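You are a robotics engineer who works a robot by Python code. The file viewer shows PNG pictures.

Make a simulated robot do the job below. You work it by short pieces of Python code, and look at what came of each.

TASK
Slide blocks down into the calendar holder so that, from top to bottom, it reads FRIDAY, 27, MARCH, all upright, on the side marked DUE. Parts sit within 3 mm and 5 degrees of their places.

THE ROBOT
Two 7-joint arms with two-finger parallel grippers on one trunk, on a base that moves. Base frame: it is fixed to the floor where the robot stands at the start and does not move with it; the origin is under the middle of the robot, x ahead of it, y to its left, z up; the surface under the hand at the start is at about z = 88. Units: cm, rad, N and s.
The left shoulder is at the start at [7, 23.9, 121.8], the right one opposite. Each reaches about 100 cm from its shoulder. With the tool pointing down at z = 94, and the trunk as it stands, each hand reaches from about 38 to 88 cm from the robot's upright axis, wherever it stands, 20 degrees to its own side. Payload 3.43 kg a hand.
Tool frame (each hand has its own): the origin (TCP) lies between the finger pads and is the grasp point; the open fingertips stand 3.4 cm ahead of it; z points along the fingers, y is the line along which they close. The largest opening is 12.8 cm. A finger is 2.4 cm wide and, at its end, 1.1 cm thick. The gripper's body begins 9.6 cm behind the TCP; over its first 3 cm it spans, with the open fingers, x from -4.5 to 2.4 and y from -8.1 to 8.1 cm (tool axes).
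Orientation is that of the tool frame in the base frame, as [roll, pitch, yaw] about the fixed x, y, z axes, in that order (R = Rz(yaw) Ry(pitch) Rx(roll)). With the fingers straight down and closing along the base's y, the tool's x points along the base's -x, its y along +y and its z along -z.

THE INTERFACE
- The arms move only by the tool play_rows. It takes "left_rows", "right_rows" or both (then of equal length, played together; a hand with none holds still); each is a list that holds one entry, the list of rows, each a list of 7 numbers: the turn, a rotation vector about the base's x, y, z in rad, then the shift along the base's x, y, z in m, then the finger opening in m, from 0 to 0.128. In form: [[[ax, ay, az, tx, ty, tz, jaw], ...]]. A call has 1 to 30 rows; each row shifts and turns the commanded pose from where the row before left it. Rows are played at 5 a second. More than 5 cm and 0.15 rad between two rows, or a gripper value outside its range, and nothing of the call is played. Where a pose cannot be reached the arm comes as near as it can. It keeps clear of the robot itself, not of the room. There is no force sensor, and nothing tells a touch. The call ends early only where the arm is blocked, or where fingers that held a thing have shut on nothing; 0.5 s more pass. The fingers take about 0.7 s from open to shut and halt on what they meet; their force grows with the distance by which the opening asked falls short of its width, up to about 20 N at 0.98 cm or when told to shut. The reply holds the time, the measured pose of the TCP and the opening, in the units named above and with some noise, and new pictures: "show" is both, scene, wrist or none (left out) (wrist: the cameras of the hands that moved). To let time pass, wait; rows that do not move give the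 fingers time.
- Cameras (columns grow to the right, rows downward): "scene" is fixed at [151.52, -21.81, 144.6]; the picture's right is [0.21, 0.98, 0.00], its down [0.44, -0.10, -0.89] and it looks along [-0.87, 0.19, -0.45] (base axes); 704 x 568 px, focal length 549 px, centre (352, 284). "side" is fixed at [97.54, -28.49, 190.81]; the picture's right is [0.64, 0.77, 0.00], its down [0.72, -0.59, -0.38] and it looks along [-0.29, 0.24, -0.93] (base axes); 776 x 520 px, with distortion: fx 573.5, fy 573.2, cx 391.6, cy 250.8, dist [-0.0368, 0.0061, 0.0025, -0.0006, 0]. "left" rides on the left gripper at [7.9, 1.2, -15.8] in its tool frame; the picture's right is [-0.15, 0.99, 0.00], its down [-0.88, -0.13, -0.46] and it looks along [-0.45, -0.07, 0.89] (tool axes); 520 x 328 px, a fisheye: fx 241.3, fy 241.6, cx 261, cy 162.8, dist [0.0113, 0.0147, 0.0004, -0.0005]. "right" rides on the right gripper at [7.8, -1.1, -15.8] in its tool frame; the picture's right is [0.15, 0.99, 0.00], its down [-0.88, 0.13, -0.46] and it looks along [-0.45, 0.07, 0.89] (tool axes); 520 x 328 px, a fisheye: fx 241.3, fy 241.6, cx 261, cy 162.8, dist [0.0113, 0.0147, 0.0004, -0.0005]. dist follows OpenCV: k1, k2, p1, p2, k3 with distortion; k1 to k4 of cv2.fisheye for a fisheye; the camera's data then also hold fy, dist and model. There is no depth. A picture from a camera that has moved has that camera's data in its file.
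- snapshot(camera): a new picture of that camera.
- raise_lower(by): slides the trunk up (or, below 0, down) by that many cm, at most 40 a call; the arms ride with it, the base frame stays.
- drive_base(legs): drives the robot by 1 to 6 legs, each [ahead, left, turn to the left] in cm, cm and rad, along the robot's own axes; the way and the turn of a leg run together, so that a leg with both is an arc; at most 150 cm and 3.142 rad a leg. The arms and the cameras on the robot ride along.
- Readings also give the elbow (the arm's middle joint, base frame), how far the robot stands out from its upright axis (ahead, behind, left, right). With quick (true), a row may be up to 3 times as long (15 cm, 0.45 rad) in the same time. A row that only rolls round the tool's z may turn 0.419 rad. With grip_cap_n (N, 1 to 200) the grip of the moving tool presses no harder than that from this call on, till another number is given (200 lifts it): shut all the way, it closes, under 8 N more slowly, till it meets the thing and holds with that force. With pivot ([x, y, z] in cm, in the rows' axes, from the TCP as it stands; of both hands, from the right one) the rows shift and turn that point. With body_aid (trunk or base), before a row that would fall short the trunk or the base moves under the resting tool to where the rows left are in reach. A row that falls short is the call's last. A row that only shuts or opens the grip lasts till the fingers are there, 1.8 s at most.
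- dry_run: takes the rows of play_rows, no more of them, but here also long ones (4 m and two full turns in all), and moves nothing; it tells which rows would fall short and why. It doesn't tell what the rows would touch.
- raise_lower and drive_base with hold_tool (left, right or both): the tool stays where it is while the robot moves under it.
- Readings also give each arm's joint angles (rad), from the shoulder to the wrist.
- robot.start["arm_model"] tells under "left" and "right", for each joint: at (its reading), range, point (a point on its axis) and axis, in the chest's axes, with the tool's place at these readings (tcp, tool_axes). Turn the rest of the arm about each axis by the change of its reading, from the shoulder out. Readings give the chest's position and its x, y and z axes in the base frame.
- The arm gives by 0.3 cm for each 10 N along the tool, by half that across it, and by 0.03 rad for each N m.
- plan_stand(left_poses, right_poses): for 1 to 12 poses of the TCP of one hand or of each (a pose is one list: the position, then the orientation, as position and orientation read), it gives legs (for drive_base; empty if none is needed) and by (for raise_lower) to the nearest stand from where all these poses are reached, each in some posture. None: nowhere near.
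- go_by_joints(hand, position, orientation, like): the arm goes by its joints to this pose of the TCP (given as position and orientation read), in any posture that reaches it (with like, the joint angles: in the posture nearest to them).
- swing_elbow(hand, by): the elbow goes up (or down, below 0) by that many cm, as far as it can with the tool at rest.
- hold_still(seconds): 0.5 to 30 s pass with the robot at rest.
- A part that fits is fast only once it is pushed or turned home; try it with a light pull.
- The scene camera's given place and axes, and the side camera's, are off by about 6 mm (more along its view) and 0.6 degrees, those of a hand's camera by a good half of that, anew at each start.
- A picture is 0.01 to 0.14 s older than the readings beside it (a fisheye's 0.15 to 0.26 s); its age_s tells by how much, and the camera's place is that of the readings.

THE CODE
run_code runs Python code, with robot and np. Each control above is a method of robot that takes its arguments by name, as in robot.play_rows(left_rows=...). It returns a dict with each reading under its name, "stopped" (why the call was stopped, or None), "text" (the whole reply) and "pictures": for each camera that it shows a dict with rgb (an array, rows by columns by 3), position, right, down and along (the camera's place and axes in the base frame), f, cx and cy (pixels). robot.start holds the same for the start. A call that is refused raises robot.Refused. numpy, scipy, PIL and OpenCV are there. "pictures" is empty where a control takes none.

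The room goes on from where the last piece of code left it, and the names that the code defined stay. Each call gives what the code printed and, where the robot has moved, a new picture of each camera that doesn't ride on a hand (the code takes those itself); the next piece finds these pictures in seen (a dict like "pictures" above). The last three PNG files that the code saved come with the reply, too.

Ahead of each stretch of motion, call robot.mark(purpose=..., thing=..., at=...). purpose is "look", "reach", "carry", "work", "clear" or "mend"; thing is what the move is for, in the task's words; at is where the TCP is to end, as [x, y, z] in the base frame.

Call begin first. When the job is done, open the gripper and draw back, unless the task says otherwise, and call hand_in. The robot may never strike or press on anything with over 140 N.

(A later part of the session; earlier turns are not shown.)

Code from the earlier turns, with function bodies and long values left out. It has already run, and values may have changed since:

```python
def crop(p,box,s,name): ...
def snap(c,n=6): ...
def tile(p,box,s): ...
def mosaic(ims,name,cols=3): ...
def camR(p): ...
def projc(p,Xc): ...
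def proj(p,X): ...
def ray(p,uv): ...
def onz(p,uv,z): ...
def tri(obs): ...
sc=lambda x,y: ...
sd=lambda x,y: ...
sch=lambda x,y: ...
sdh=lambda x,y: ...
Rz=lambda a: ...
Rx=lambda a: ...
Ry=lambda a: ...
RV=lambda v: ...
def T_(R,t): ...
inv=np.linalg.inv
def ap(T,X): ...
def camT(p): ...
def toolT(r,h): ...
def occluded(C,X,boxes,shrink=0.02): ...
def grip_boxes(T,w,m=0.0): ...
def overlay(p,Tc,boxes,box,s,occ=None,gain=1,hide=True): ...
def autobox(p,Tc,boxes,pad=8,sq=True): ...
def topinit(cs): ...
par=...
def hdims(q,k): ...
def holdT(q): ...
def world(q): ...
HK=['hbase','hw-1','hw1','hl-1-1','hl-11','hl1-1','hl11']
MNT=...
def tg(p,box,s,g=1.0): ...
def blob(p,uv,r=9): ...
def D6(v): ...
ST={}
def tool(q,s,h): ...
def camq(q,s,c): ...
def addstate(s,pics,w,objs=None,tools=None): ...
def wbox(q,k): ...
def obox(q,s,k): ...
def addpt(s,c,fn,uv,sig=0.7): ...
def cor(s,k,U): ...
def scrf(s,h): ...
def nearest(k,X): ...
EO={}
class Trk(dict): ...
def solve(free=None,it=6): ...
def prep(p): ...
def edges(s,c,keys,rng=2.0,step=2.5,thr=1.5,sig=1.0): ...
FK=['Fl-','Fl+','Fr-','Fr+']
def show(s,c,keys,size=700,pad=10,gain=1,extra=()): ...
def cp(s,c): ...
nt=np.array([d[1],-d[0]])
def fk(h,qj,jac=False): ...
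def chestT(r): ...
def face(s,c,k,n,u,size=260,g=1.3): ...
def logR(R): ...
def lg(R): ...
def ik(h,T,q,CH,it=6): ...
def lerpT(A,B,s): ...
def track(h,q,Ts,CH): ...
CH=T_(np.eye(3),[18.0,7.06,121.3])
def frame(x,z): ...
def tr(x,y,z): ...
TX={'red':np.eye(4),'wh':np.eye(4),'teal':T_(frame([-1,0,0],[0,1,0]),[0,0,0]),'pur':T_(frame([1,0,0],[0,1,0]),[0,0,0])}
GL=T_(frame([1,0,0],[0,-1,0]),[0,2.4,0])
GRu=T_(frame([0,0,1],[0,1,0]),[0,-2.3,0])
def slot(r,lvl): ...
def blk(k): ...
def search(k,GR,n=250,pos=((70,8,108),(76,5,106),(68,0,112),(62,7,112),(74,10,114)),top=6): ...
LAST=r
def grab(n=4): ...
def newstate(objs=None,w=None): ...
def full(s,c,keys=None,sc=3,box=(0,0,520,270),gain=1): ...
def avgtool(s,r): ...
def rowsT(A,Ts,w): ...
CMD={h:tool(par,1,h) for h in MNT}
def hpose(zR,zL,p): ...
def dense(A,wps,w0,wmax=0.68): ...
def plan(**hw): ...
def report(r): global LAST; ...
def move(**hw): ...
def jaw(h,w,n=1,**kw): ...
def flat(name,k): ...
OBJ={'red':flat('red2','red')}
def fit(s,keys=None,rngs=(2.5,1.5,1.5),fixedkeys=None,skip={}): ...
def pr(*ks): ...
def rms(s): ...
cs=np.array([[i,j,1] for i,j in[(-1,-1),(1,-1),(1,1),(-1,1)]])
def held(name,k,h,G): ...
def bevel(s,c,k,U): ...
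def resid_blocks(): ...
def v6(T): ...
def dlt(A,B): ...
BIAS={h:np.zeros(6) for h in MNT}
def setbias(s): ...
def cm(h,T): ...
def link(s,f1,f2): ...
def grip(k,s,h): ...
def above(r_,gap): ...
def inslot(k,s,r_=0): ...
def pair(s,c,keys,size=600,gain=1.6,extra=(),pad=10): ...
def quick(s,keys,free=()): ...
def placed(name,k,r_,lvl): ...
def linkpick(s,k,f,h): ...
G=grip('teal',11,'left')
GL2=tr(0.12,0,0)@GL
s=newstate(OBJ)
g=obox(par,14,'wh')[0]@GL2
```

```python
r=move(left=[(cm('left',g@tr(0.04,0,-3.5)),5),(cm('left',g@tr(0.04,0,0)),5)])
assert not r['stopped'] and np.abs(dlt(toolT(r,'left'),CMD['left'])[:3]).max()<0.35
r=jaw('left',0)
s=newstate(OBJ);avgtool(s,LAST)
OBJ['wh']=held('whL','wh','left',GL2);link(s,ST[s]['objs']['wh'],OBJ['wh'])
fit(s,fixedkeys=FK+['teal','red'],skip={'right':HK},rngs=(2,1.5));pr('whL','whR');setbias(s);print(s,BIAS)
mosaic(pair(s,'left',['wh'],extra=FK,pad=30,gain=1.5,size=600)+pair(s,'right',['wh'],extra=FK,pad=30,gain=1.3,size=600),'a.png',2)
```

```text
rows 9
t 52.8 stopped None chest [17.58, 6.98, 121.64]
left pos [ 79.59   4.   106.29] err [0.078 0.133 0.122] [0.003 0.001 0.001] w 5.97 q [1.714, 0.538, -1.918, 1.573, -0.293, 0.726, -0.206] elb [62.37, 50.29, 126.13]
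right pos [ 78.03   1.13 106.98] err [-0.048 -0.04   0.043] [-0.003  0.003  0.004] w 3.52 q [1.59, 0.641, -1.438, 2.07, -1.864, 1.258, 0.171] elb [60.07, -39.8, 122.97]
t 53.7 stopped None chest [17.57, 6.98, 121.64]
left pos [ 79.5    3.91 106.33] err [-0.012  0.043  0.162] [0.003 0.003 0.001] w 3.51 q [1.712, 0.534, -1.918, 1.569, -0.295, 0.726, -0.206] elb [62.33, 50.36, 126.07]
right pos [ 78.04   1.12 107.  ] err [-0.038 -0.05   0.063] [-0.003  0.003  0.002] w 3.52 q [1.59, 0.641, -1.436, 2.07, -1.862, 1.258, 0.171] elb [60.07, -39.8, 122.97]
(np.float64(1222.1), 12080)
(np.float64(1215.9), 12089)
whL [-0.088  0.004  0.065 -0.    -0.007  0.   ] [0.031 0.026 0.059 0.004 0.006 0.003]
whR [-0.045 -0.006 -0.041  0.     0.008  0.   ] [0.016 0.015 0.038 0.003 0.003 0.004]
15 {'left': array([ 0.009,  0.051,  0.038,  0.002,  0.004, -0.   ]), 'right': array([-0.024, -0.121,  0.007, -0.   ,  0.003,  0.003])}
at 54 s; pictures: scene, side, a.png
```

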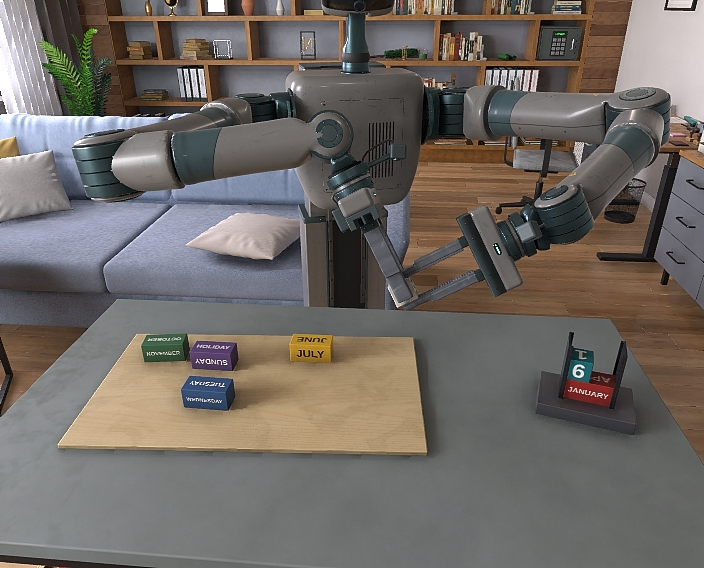

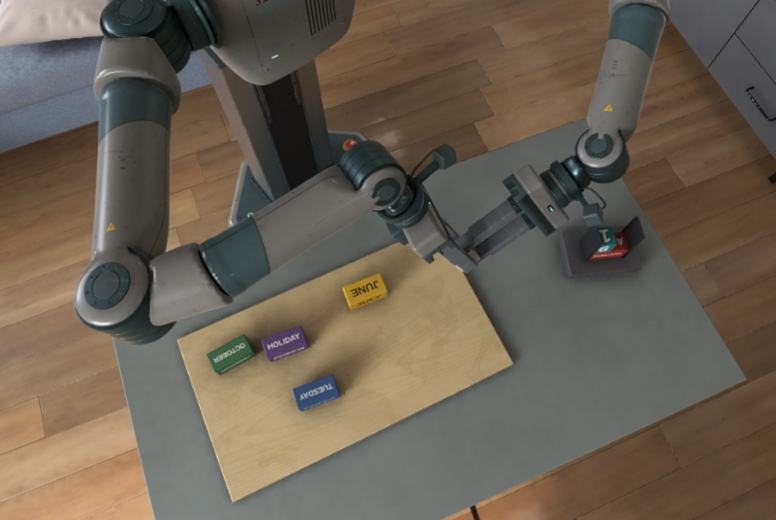

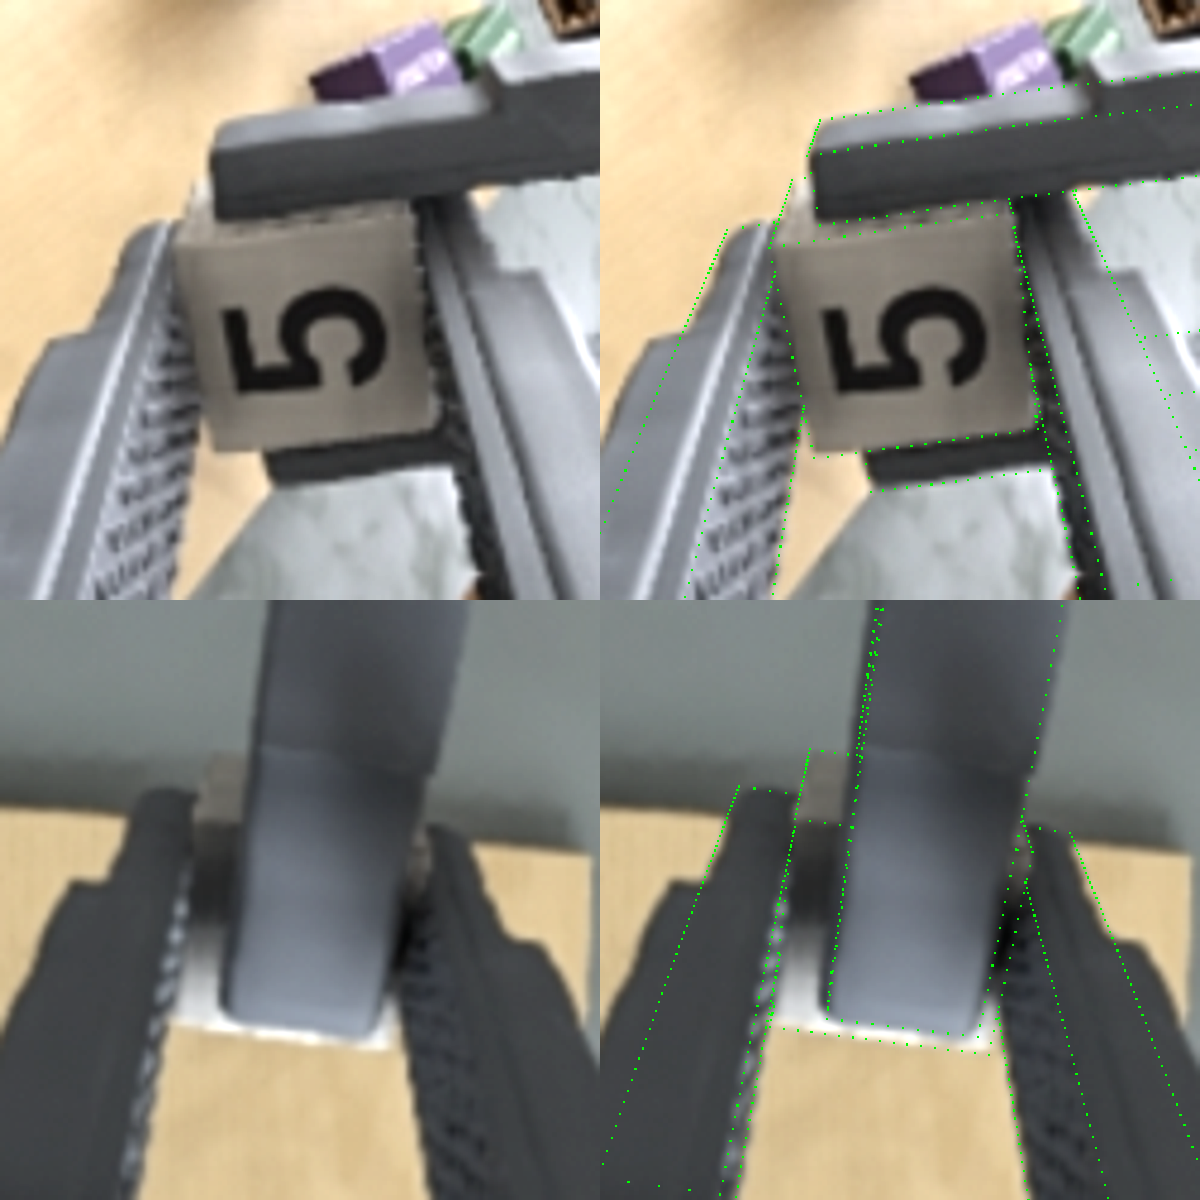

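```python
qLa=np.array(ST[11]['read']['left_joint angles']);qRn=np.array(LAST['right_joint angles'])
def clear(h,qj):
    F,J,pt=fk(h,qj,True);pt=ap(CH,pt);F=CH@F;S=[]
    for a,b,rr in[(1,3,7.5),(3,5,7)]: S+=[(pt[a]*(1-t)+pt[b]*t,rr) for t in np.linspace(0,1,6)]
    S+=[(ap(F,p)[0],rr) for p,rr in[([0,0,-20],5.5),([0,6,-12],3.5),([0,-6,-12],3.5),([-3,0,-12],3),([8.5,1,-17.5],3.5)]]
    d=99
    for p,rr in S:
        dt=np.hypot(max(0,51.2-nt@p[:2]),max(0,p[2]-92.5));dh=np.hypot(max(0,np.hypot(*(p[:2]-par['hold'][:2]))-4.6),max(0,p[2]-99.7));d=min(d,dt-rr,dh-rr)
    return d
qr=track('right',qRn,[tr(0,0,6)@blk('pur')@GRu],CH)[0];print(qr)
out=[]
for pos in[(72,2,112),(72,-3,112),(76,0,112),(70,0,116),(76,3,116)]:
  for el in(0,0.15,0.3):
    for az in(-0.1,0.1,0.3):
      for ro in(-0.6,-0.3,0,0.3,0.6):
        Rb=Rz(-az)@Rx(-el)@Ry(ro)@np.array([[0,0,1],[0,1,0],[-1,0,0]]).T;B=T_(Rb,pos)
        r_=track('right',qr,[B@GRu],CH);l=track('left',qLa,[B@GL@tr(0,0,-6)],CH);l2=track('left',l[0],[B@GL],CH)
        if max(r_[1],l[1],l2[1])>0.02:continue
        cl=min(clear('left',l[0]),clear('left',l2[0]),clear('right',r_[0]));mg=min(r_[3],l[3],l2[3])
        out.append((r_[2]+2*l[2]+10*max(0,.3-mg)+0.5*max(0,9-cl)+5*max(0,0.45-abs(r_[0][5])),pos,el,az,ro,cl,mg,r_[0],l2[0],B))
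out.sort(key=lambda o:o[0])
for o in out[:8]: print(round(o[0],2),o[1:5],round(o[5],1),round(o[6],2),o[7].round(2),o[8].round(2))
T,h=wbox(par,'grn');print(ap(inv(blk('pur'))@T,cs*h).round(2))
```

```text
[ 1.61   1.115 -1.594  2.063 -1.547  1.576 -1.878]
5.21 ((76, 3, 116), 0, 0.1, 0.3) 9.6 0.49 [ 1.11  0.88 -1.08  1.93 -0.59  0.55 -2.43] [ 1.42  0.71 -1.5   1.75 -0.11  0.63 -1.28]
5.33 ((76, 3, 116), 0, 0.1, 0) 8.7 0.32 [ 1.08  0.86 -1.04  1.93 -0.64  0.57 -2.68] [ 1.38  0.7  -1.44  1.75 -0.18  0.63 -1.52]
5.46 ((76, 3, 116), 0, 0.1, 0.6) 10.3 0.52 [ 1.13  0.88 -1.12  1.93 -0.54  0.54 -2.17] [ 1.46  0.71 -1.56  1.75 -0.03  0.63 -1.04]
5.6 ((70, 0, 116), 0.15, 0.1, 0.3) 11.4 0.39 [ 1.24  1.05 -1.19  2.12 -0.7   0.53 -2.23] [ 1.25  0.7  -1.4   1.94 -0.01  0.46 -1.45]
5.61 ((76, 3, 116), 0, 0.3, 0) 9.7 0.4 [ 1.11  0.94 -1.12  2.1  -0.99  0.26 -2.34] [ 1.42  0.61 -1.48  1.55 -0.13  0.94 -1.56]
5.62 ((70, 0, 116), 0.15, 0.1, 0) 11.3 0.39 [ 1.22  1.04 -1.16  2.12 -0.73  0.54 -2.51] [ 1.21  0.69 -1.34  1.94 -0.1   0.47 -1.67]
5.63 ((72, -3, 112), 0, 0.1, 0.3) 9.9 0.31 [ 1.    1.05 -1.1   2.   -0.38  0.6  -2.69] [ 1.32  0.62 -1.49  1.85 -0.2   0.45 -1.28]
5.64 ((76, 3, 116), 0, 0.3, -0.3) 9.5 0.36 [ 1.08  0.93 -1.08  2.1  -1.04  0.29 -2.59] [ 1.38  0.61 -1.42  1.55 -0.18  0.94 -1.82]
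[[-12.7   -1.79  -0.76]
 [ -5.59  -1.79   0.36]
 [ -6.15  -1.79   3.9 ]
 [-13.26  -1.79   2.78]]
at 54 s; pictures: none, as the robot has not moved
```

```python
robot.mark(purpose='clear',thing='2 block',at=CMD['right'][:3,3].round(1).tolist())
r=jaw('right',8.1)
G=grip('wh',15,'left');R2=-1.81;BIAS['left']=np.array([0,0,0.08,0.003,0,-0.001]);BIAS['right']=np.array([-0.04,-0.05,0.03,0,0,0.003])
GRu=T_(frame([0,0,1],[0,1,0]),[0,-2.5,0]);gr=blk('pur')@GRu
robot.mark(purpose='carry',thing='2 block',at=(slot(R2,1)@G)[:3,3].round(1).tolist())
r=move(left=[(CMD['left']@tr(0,0,-5.5),10),(cm('left',above(R2,4.0)@G),18),(cm('left',above(R2,0.8)@G),6)],
       right=[(CMD['right'],10,8.1,1.0),(cm('right',tr(0,0,8)@gr),18),(cm('right',tr(0,0,4.5)@gr),8)])
s=newstate(OBJ);avgtool(s,LAST)
mosaic([full(s,c,gain=1.3) for c in MNT],'a.png',1)
```

```text
t 54.5 stopped None chest [17.57, 6.98, 121.64]
left pos [ 79.51   3.91 106.34] err [-0.002  0.043  0.172] [0.003 0.003 0.001] w 3.51 q [1.712, 0.534, -1.918, 1.569, -0.293, 0.728, -0.204] elb [62.33, 50.36, 126.07]
right pos [ 78.06   1.14 106.99] err [-0.018 -0.03   0.053] [-0.003 -0.004  0.002] w 8.09 q [1.59, 0.641, -1.438, 2.073, -1.871, 1.258, 0.175] elb [60.07, -39.8, 122.97]
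rows 23
t 59.9 stopped None chest [17.56, 6.93, 121.65]
left pos [ 92.62  29.55 104.74] err [-0.142 -0.041  0.146] [ 0.005 -0.002  0.002] w 3.51 q [1.892, 0.422, -2.053, 1.117, -1.148, 1.4, -1.559] elb [62.66, 46.04, 132.82]
right pos [ 68.52 -28.63  97.58] err [-0.028 -0.183  0.041] [-0.001  0.002  0.002] w 8.09 q [1.576, 1.114, -1.585, 2.066, -1.578, 1.56, -1.873] elb [45.86, -53.98, 121.7]
at 60 s; pictures: scene, side, a.png
```

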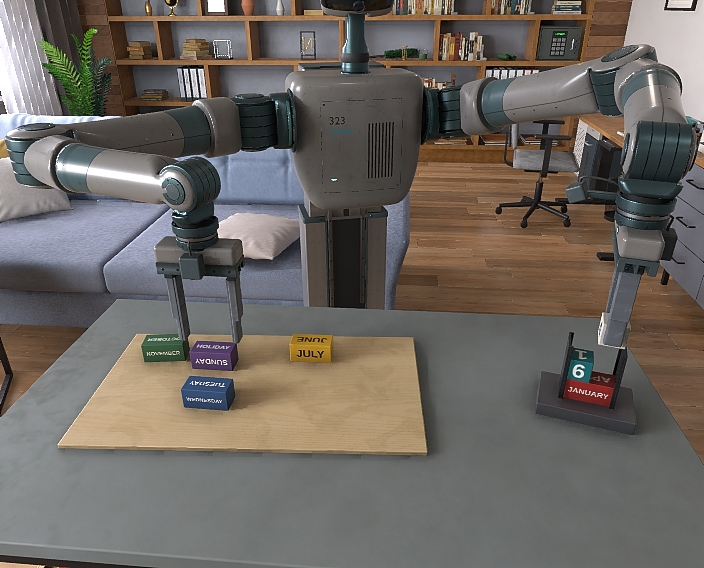

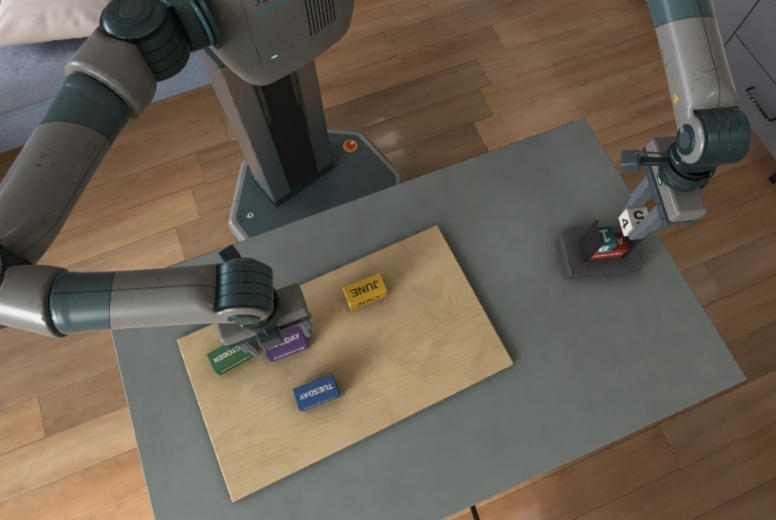

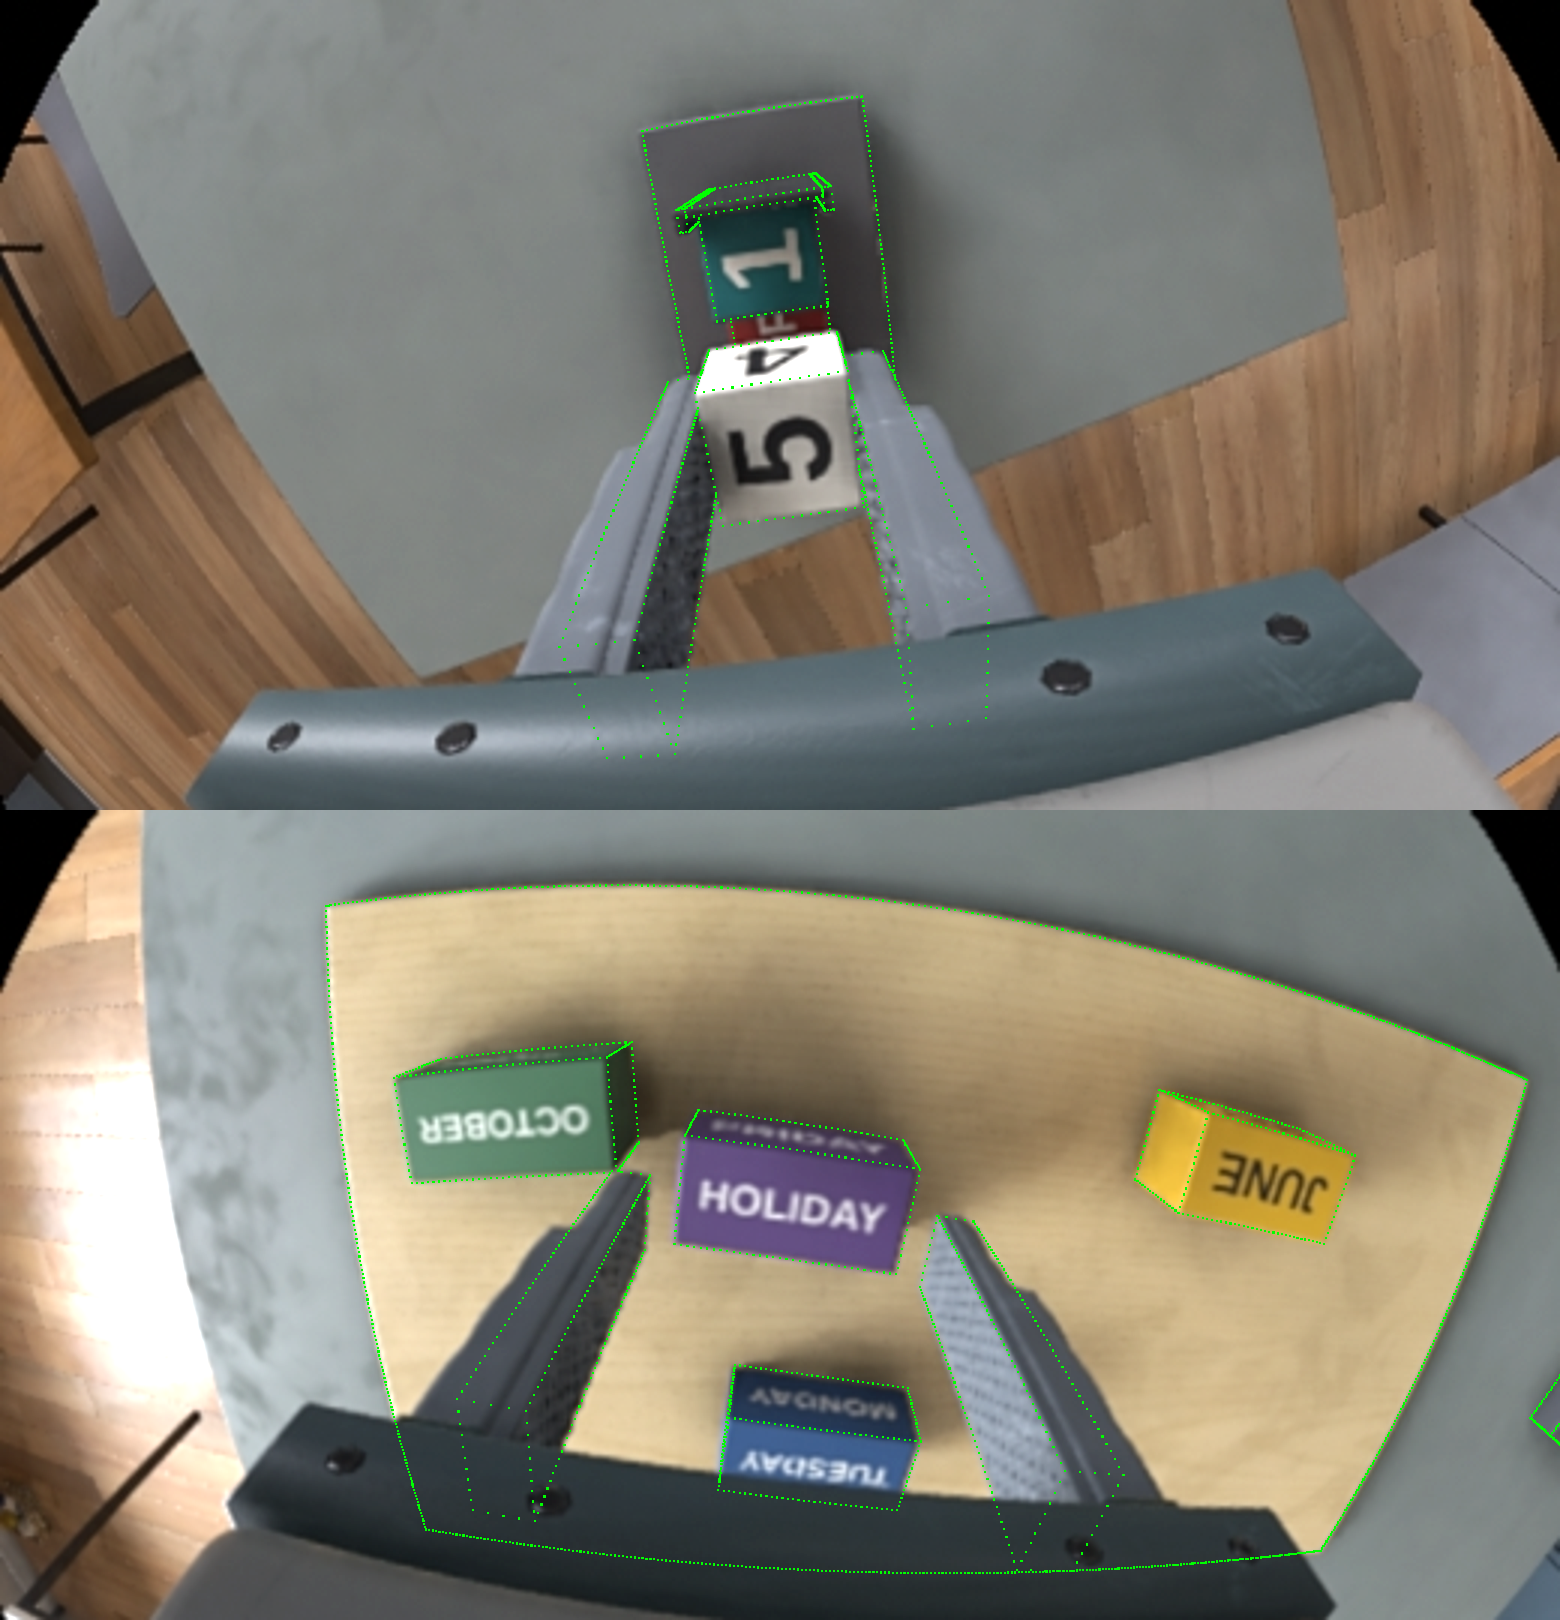

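```python
fit(16,fixedkeys=FK+['teal','wh','red']+HK,skip={'right':HK,'side':FK[2:]},rngs=(2,1.5));rms(16)
pr('dim','hold','hwall','whL','tealP','t_16_left');setbias(16);print(BIAS)
print('r,u,n',inslot('wh',16,0));print(v6(inv(blk('pur')@GRu)@tool(par,16,'right')))
mosaic(pair(16,'left',['wh','teal'],extra=HK,pad=12,gain=1.6,size=750)+pair(16,'scene',['wh','teal'],extra=HK,size=750,gain=1.2),'a.png',2)
```

```text
(np.float64(1375.4), 13230)
(np.float64(1329.9), 13206)
left red 6 0.35 | left wh 58 0.75 | left teal 37 0.31 | left hbase 57 0.26 | left hw-1 7 0.15 | left Fl- 13 0.19 | left Fl+ 10 0.37 | right pur 81 0.53 | right grn 109 0.6 | right blu 50 0.4 | right yel 88 0.23 | right board 68 0.11 | right Fr- 27 0.11 | right Fr+ 27 0.3 | scene Fl- 24 0.2 | scene Fr- 22 0.09 | scene Fr+ 12 0.51 | scene teal 27 0.19 | scene wh 31 0.3 | scene red 38 0.33 | scene hbase 72 0.22 | scene hw-1 4 0.46 | scene hl-1-1 36 0.11 | scene hl-11 9 0.14 | scene hl1-1 31 0.05 | scene hl11 11 0.09 | side Fl- 10 0.36 | side Fl+ 4 0.41 | side teal 19 0.46 | side wh 18 0.26 | side red 12 0.29 | side hbase 52 0.34 | side hw-1 8 0.25 | side hl-1-1 7 0.39 | side hl-11 10 0.1 | side hl1-1 10 0.22 | 
dim [3.586 7.193 3.588] [0.01  0.014 0.01 ]
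hold [91.883 28.238  0.992 90.093] [0.024 0.025 0.001 0.035]
hwall [3.713 0.255 1.908 0.243 0.404 9.522] [0.013 0.014 0.012 0.01  0.015 0.034]
whL [-0.069 -0.006  0.043 -0.     0.001  0.   ] [0.019 0.02  0.049 0.004 0.005 0.003]
tealP [ 0.003  0.061 -0.069  0.006 -0.01   0.005] [0.027 0.037 0.033 0.012 0.014 0.015]
t_16_left [ 0.046  0.093  0.001 -0.001  0.001  0.   ] [0.029 0.034 0.055 0.001 0.001 0.001]
{'left': array([-0.099, -0.06 ,  0.149,  0.003,  0.001,  0.001]), 'right': array([ 0.02 , -0.178,  0.006, -0.003,  0.003,  0.002])}
r,u,n [-1.681  0.89   0.052 -0.001  0.002  0.008]
[-0.095 -0.103 -4.48   0.004  0.002  0.001]
at 60 s; pictures: a.png
```

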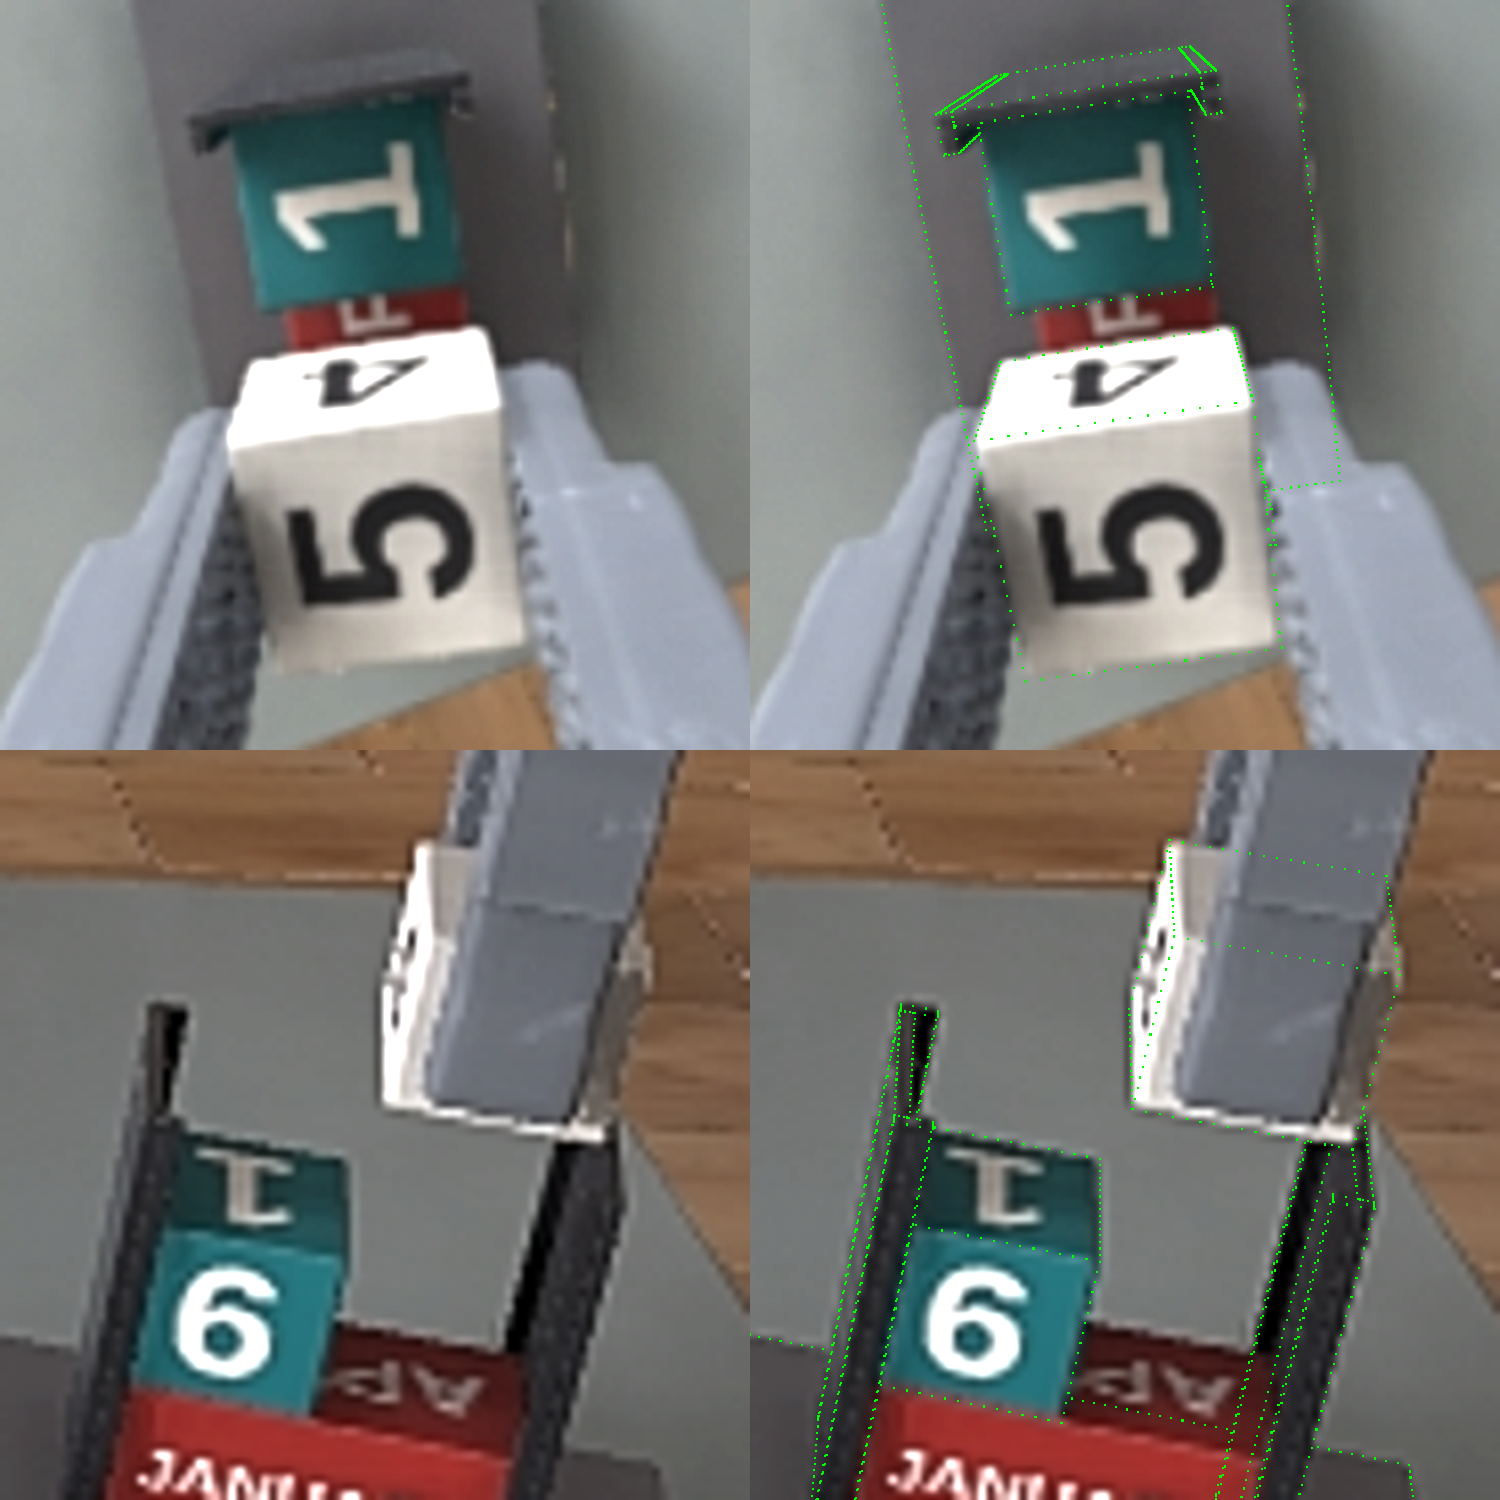

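```python
G=grip('wh',16,'left');gr=blk('pur')@GRu
r=move(left=[(cm('left',above(-1.76,0.45)@tr(0,0,-0.02)@G),2.0),(cm('left',above(-1.76,-1.6)@tr(0,0,-0.02)@G),2.5)],right=[(cm('right',tr(0,0,3.6)@gr),4),(cm('right',gr),4.5)])
s=newstate(OBJ);avgtool(s,LAST)
fit(s,fixedkeys=FK+['teal','wh']+HK,skip={'right':HK,'side':FK[2:]},rngs=(2,1.5));setbias(s);print(s,BIAS)
print('r,u,n',inslot('wh',s,0));pr('tealP','whL');print(v6(inv(blk('pur')@GRu)@tool(par,s,'right')))
mosaic(pair(s,'left',['wh','teal'],extra=HK,pad=12,gain=1.4,size=750)+pair(s,'scene',['wh','teal'],extra=HK,size=750,gain=1.1),'a.png',2)
mosaic(pair(s,'right',['pur'],extra=FK[2:]+['grn'],pad=30,gain=1.3,size=500),'b.png',2)
```

```text
rows 9
t 61.9 stopped None chest [17.58, 6.94, 121.65]
left pos [ 92.81  29.59 102.33] err [-0.042 -0.014  0.227] [0.    0.005 0.004] w 3.51 q [1.857, 0.424, -2.056, 1.121, -1.168, 1.368, -1.555] elb [63.23, 45.86, 131.53]
right pos [ 68.38 -28.45  93.09] err [-0.11 -0.13  0.03] [ 0.004 -0.004  0.003] w 8.09 q [1.492, 1.114, -1.609, 2.066, -1.66, 1.482, -1.868] elb [45.77, -53.96, 119.64]
(np.float64(1471.0), 14236)
(np.float64(1442.2), 14240)
17 {'left': array([-0.035, -0.033,  0.154, -0.001,  0.007,  0.004]), 'right': array([-0.012, -0.133,  0.179,  0.001, -0.003,  0.002])}
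r,u,n [-1.793 -1.602 -0.048 -0.003  0.003  0.013]
tealP [ 0.012  0.066 -0.089  0.005 -0.011  0.004] [0.024 0.031 0.026 0.011 0.011 0.013]
whL [-0.065 -0.008  0.048 -0.001  0.006  0.   ] [0.016 0.016 0.044 0.004 0.004 0.003]
[ 0.042  0.037 -0.176 -0.006 -0.005  0.   ]
at 62 s; pictures: scene, side, a.png, b.png
```

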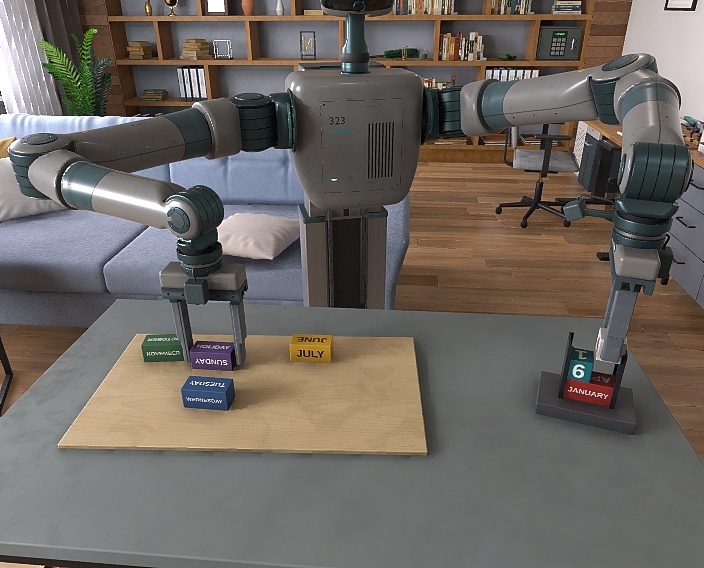

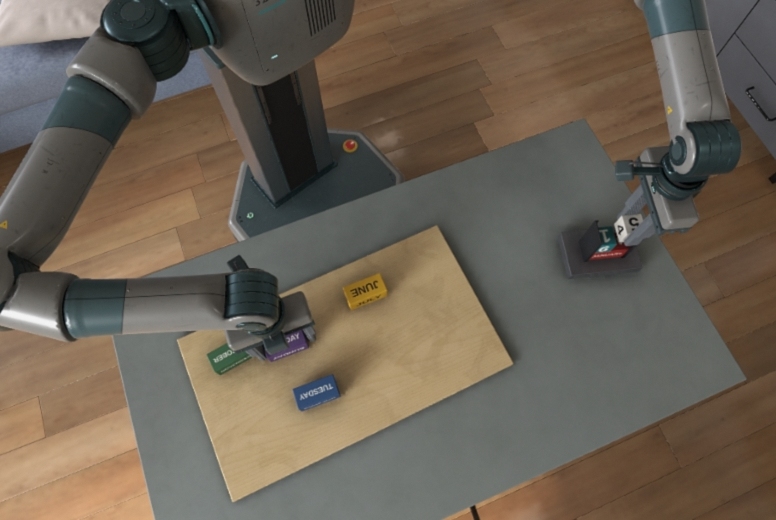

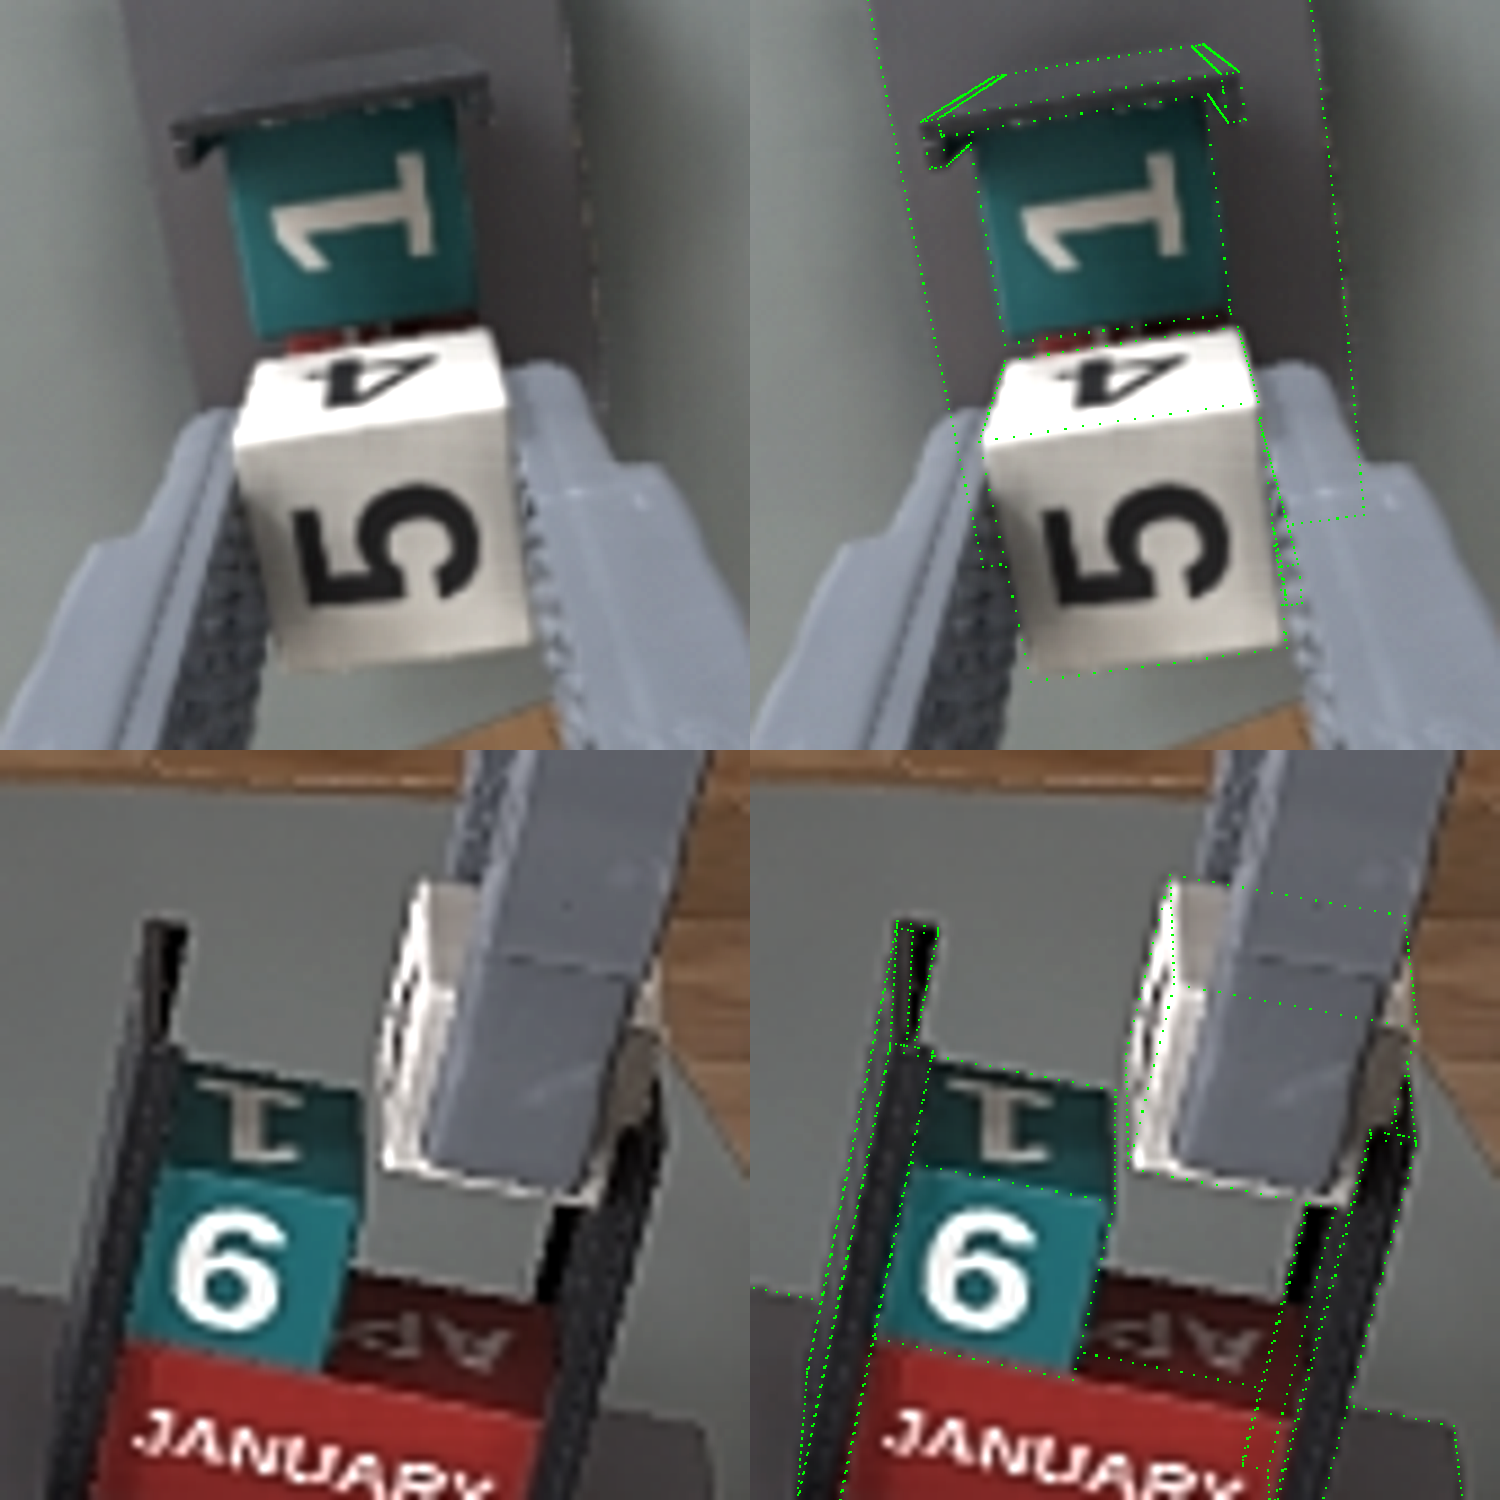

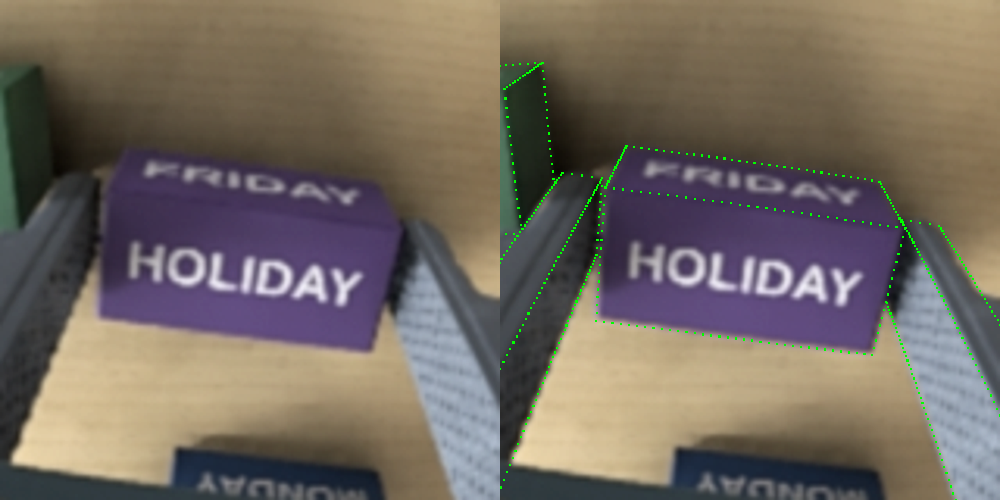

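```python
G=grip('wh',17,'left');BIAS['left'][3:]*=0.5
r=move(left=[(cm('left',above(-1.80,-2.8)@tr(0,0,-0.04)@G),2.0),(cm('left',slot(-1.80,1)@tr(0,0.9,-0.04)@G),4),(cm('left',slot(-1.80,1)@tr(0,0.04,-0.04)@G),2.5)])
s=newstate(OBJ);avgtool(s,LAST);quick(s,['wh','teal']);EO.pop((s,'right','hbase'),None)
print('r,u,n',v6(inv(slot(0,1))@obox(par,s,'wh')[0]));rms(s)
mosaic(pair(s,'left',['wh','teal'],extra=HK,pad=20,gain=1.4,size=600)+pair(s,'scene',['wh','teal','red'],extra=HK,size=600,gain=1.1),'a.png',2)
```

```text
rows 11
t 64.2 stopped None chest [17.57, 6.94, 121.65]
left pos [92.81 29.69 98.04] err [-0.016  0.097  0.224] [-0.003  0.002  0.004] w 3.51 q [1.803, 0.428, -2.066, 1.143, -1.211, 1.304, -1.531] elb [63.55, 45.96, 129.62]
right pos [ 68.38 -28.5   93.07] err [-0.11 -0.18  0.01] [ 0.004 -0.004  0.003] w 8.09 q [1.491, 1.114, -1.609, 2.066, -1.66, 1.48, -1.869] elb [45.77, -53.96, 119.64]
r,u,n [-1.852  0.069 -0.01   0.002  0.002  0.001]
scene wh 13 0.52 | scene teal 30 0.23 | scene hbase 72 0.2 | scene hw-1 4 0.49 | scene hl-1-1 37 0.11 | scene hl-11 8 0.17 | scene hl1-1 40 0.06 | scene Fl- 17 0.45 | side wh 11 0.93 | side teal 21 0.4 | side hbase 52 0.33 | side hw-1 7 0.25 | side hl-1-1 7 0.38 | side hl-11 10 0.12 | side Fl- 11 0.26 | left wh 42 0.74 | left teal 44 0.43 | left hbase 55 0.18 | left hw-1 24 0.32 | left hw1 20 0.14 | left hl-1-1 4 0.09 | left Fl- 12 0.27 | left Fl+ 15 0.23 | right board 56 0.09 |
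at 64 s; pictures: scene, side, a.png
```

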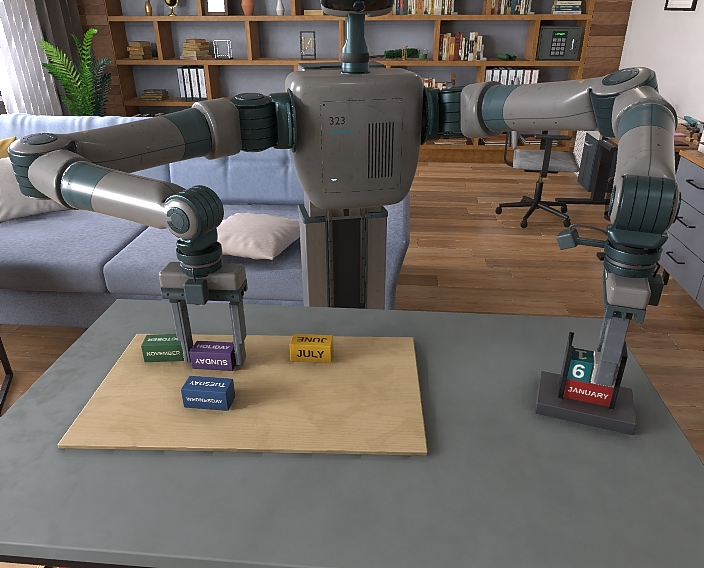

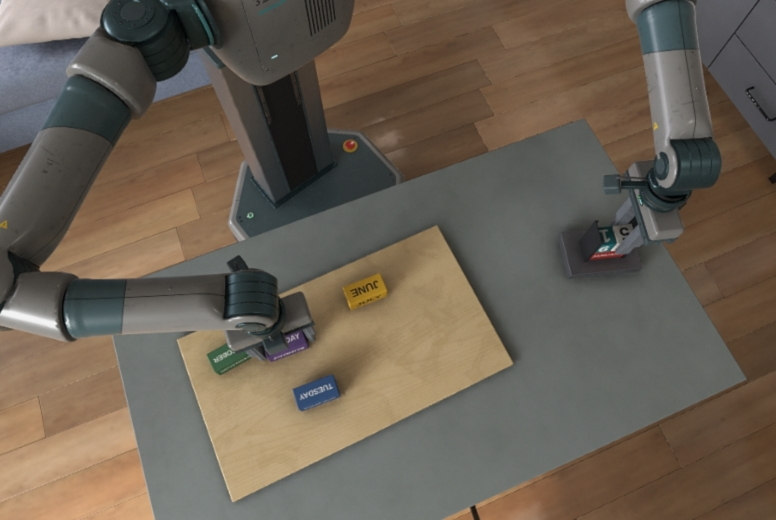

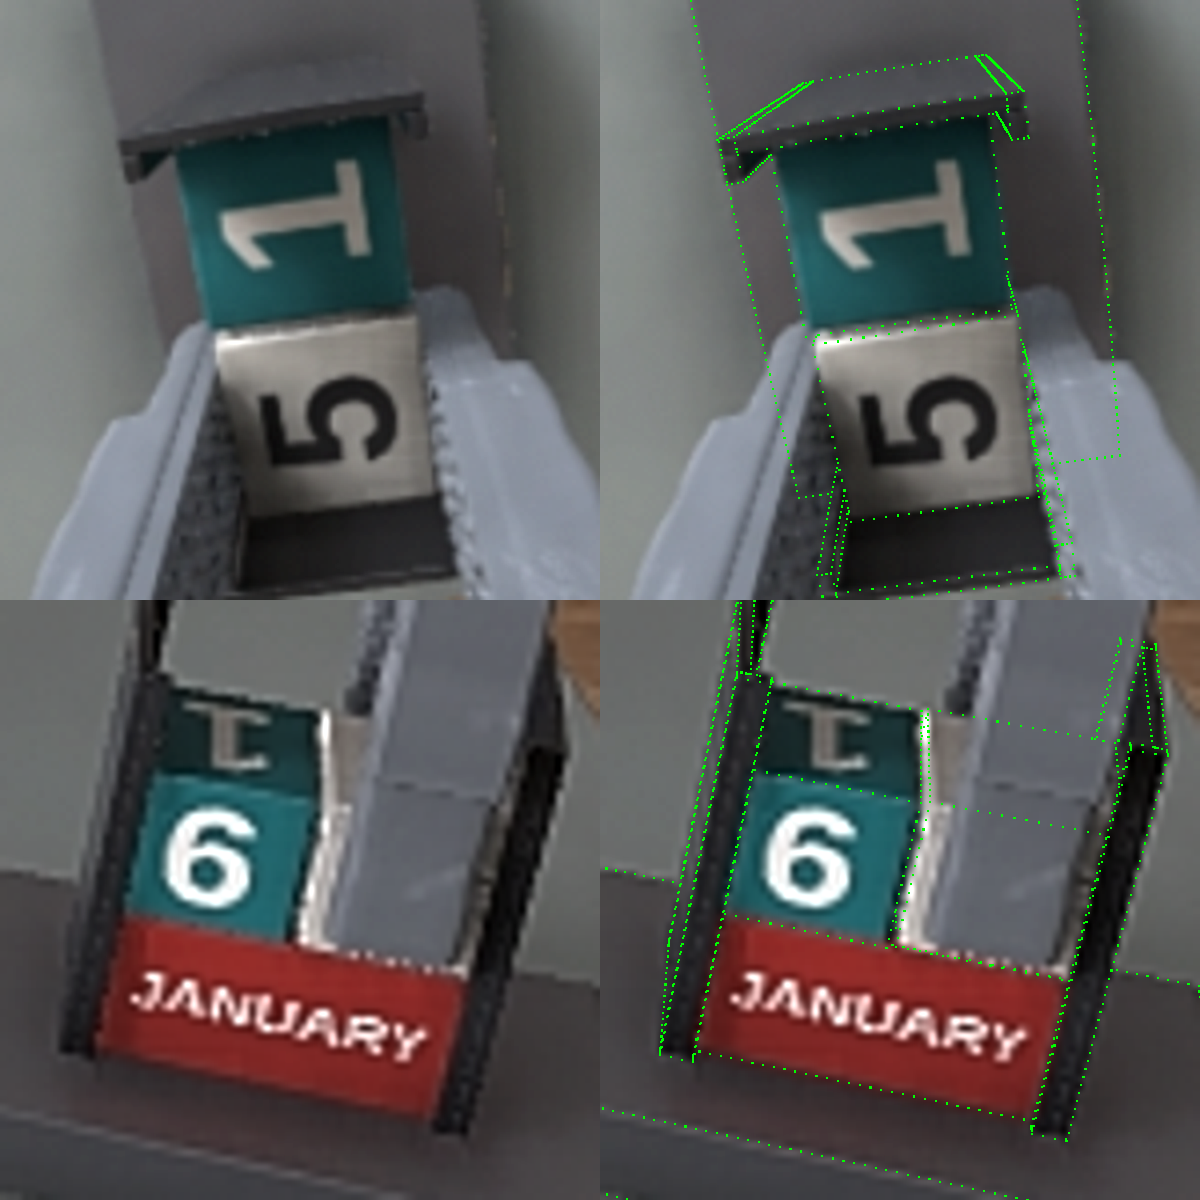

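```python
HP=T_(Rz(-0.1)@Rx(-0.05)@Ry(0.4)@np.array([[0,0,1],[0,1,0],[-1,0,0]]).T,[76,2,116]);print(HP)
wl=[(tr(0,0,10)@CMD['left'],13),(HP@GL@tr(0,0,-8),18),(HP@GL@tr(0,0,-5.5),8)];wr=[(tr(0,0,6)@CMD['right'],10),(HP@GRu,18)]
rows,end,N=plan(left=wl,right=wr);print(N,robot.dry_run(**rows)['text'])
print(robot.dry_run(left_rows=rowsT(CMD['left'],[w[0] for w in wl]+[HP@GL,HP@GL@tr(0,0,-5.5),above(0,4)@GL,slot(0,2)@GL],6),right_rows=rowsT(CMD['right'],[w[0] for w in wr]+[HP@GRu]*5,7.2))['text'])
for h,w in(('left',wl),('right',wr)):
    S,_=dense(CMD[h],w,6);qj=np.array(LAST[h+'_joint angles']);cl=[]
    for T in S[::10]: qj,e=ik(h,T,qj,CH);cl.append(clear(h,qj))
    print(h,np.round(cl,1),qj)
```

```text
[[  0.392   0.1    -0.915  76.   ]
 [  0.007   0.994   0.111   2.   ]
 [  0.92   -0.05    0.389 116.   ]
 [  0.      0.      0.      1.   ]]
22 every row is in reach
every row is in reach
left [ 6.7  6.9  8.1 10.5 13.1 15.5 16.9 17.2 17.1 16.7 16.3 15.7 15.  14.2 13.5 12.8 12.3 11.3 10.5 10.4 10.4 10.3] [ 1.382  0.776 -1.484  1.725 -0.036  0.73  -1.26 ]
right [ 9.   9.2 10.2 12.  14.  15.3 15.9 16.3 16.4 16.5 16.4 16.2 16.  15.8 14.9 12.8 11.1 10.7] [ 1.134  0.901 -1.085  1.926 -0.638  0.593 -2.261]
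at 64 s; pictures: scene, side
```

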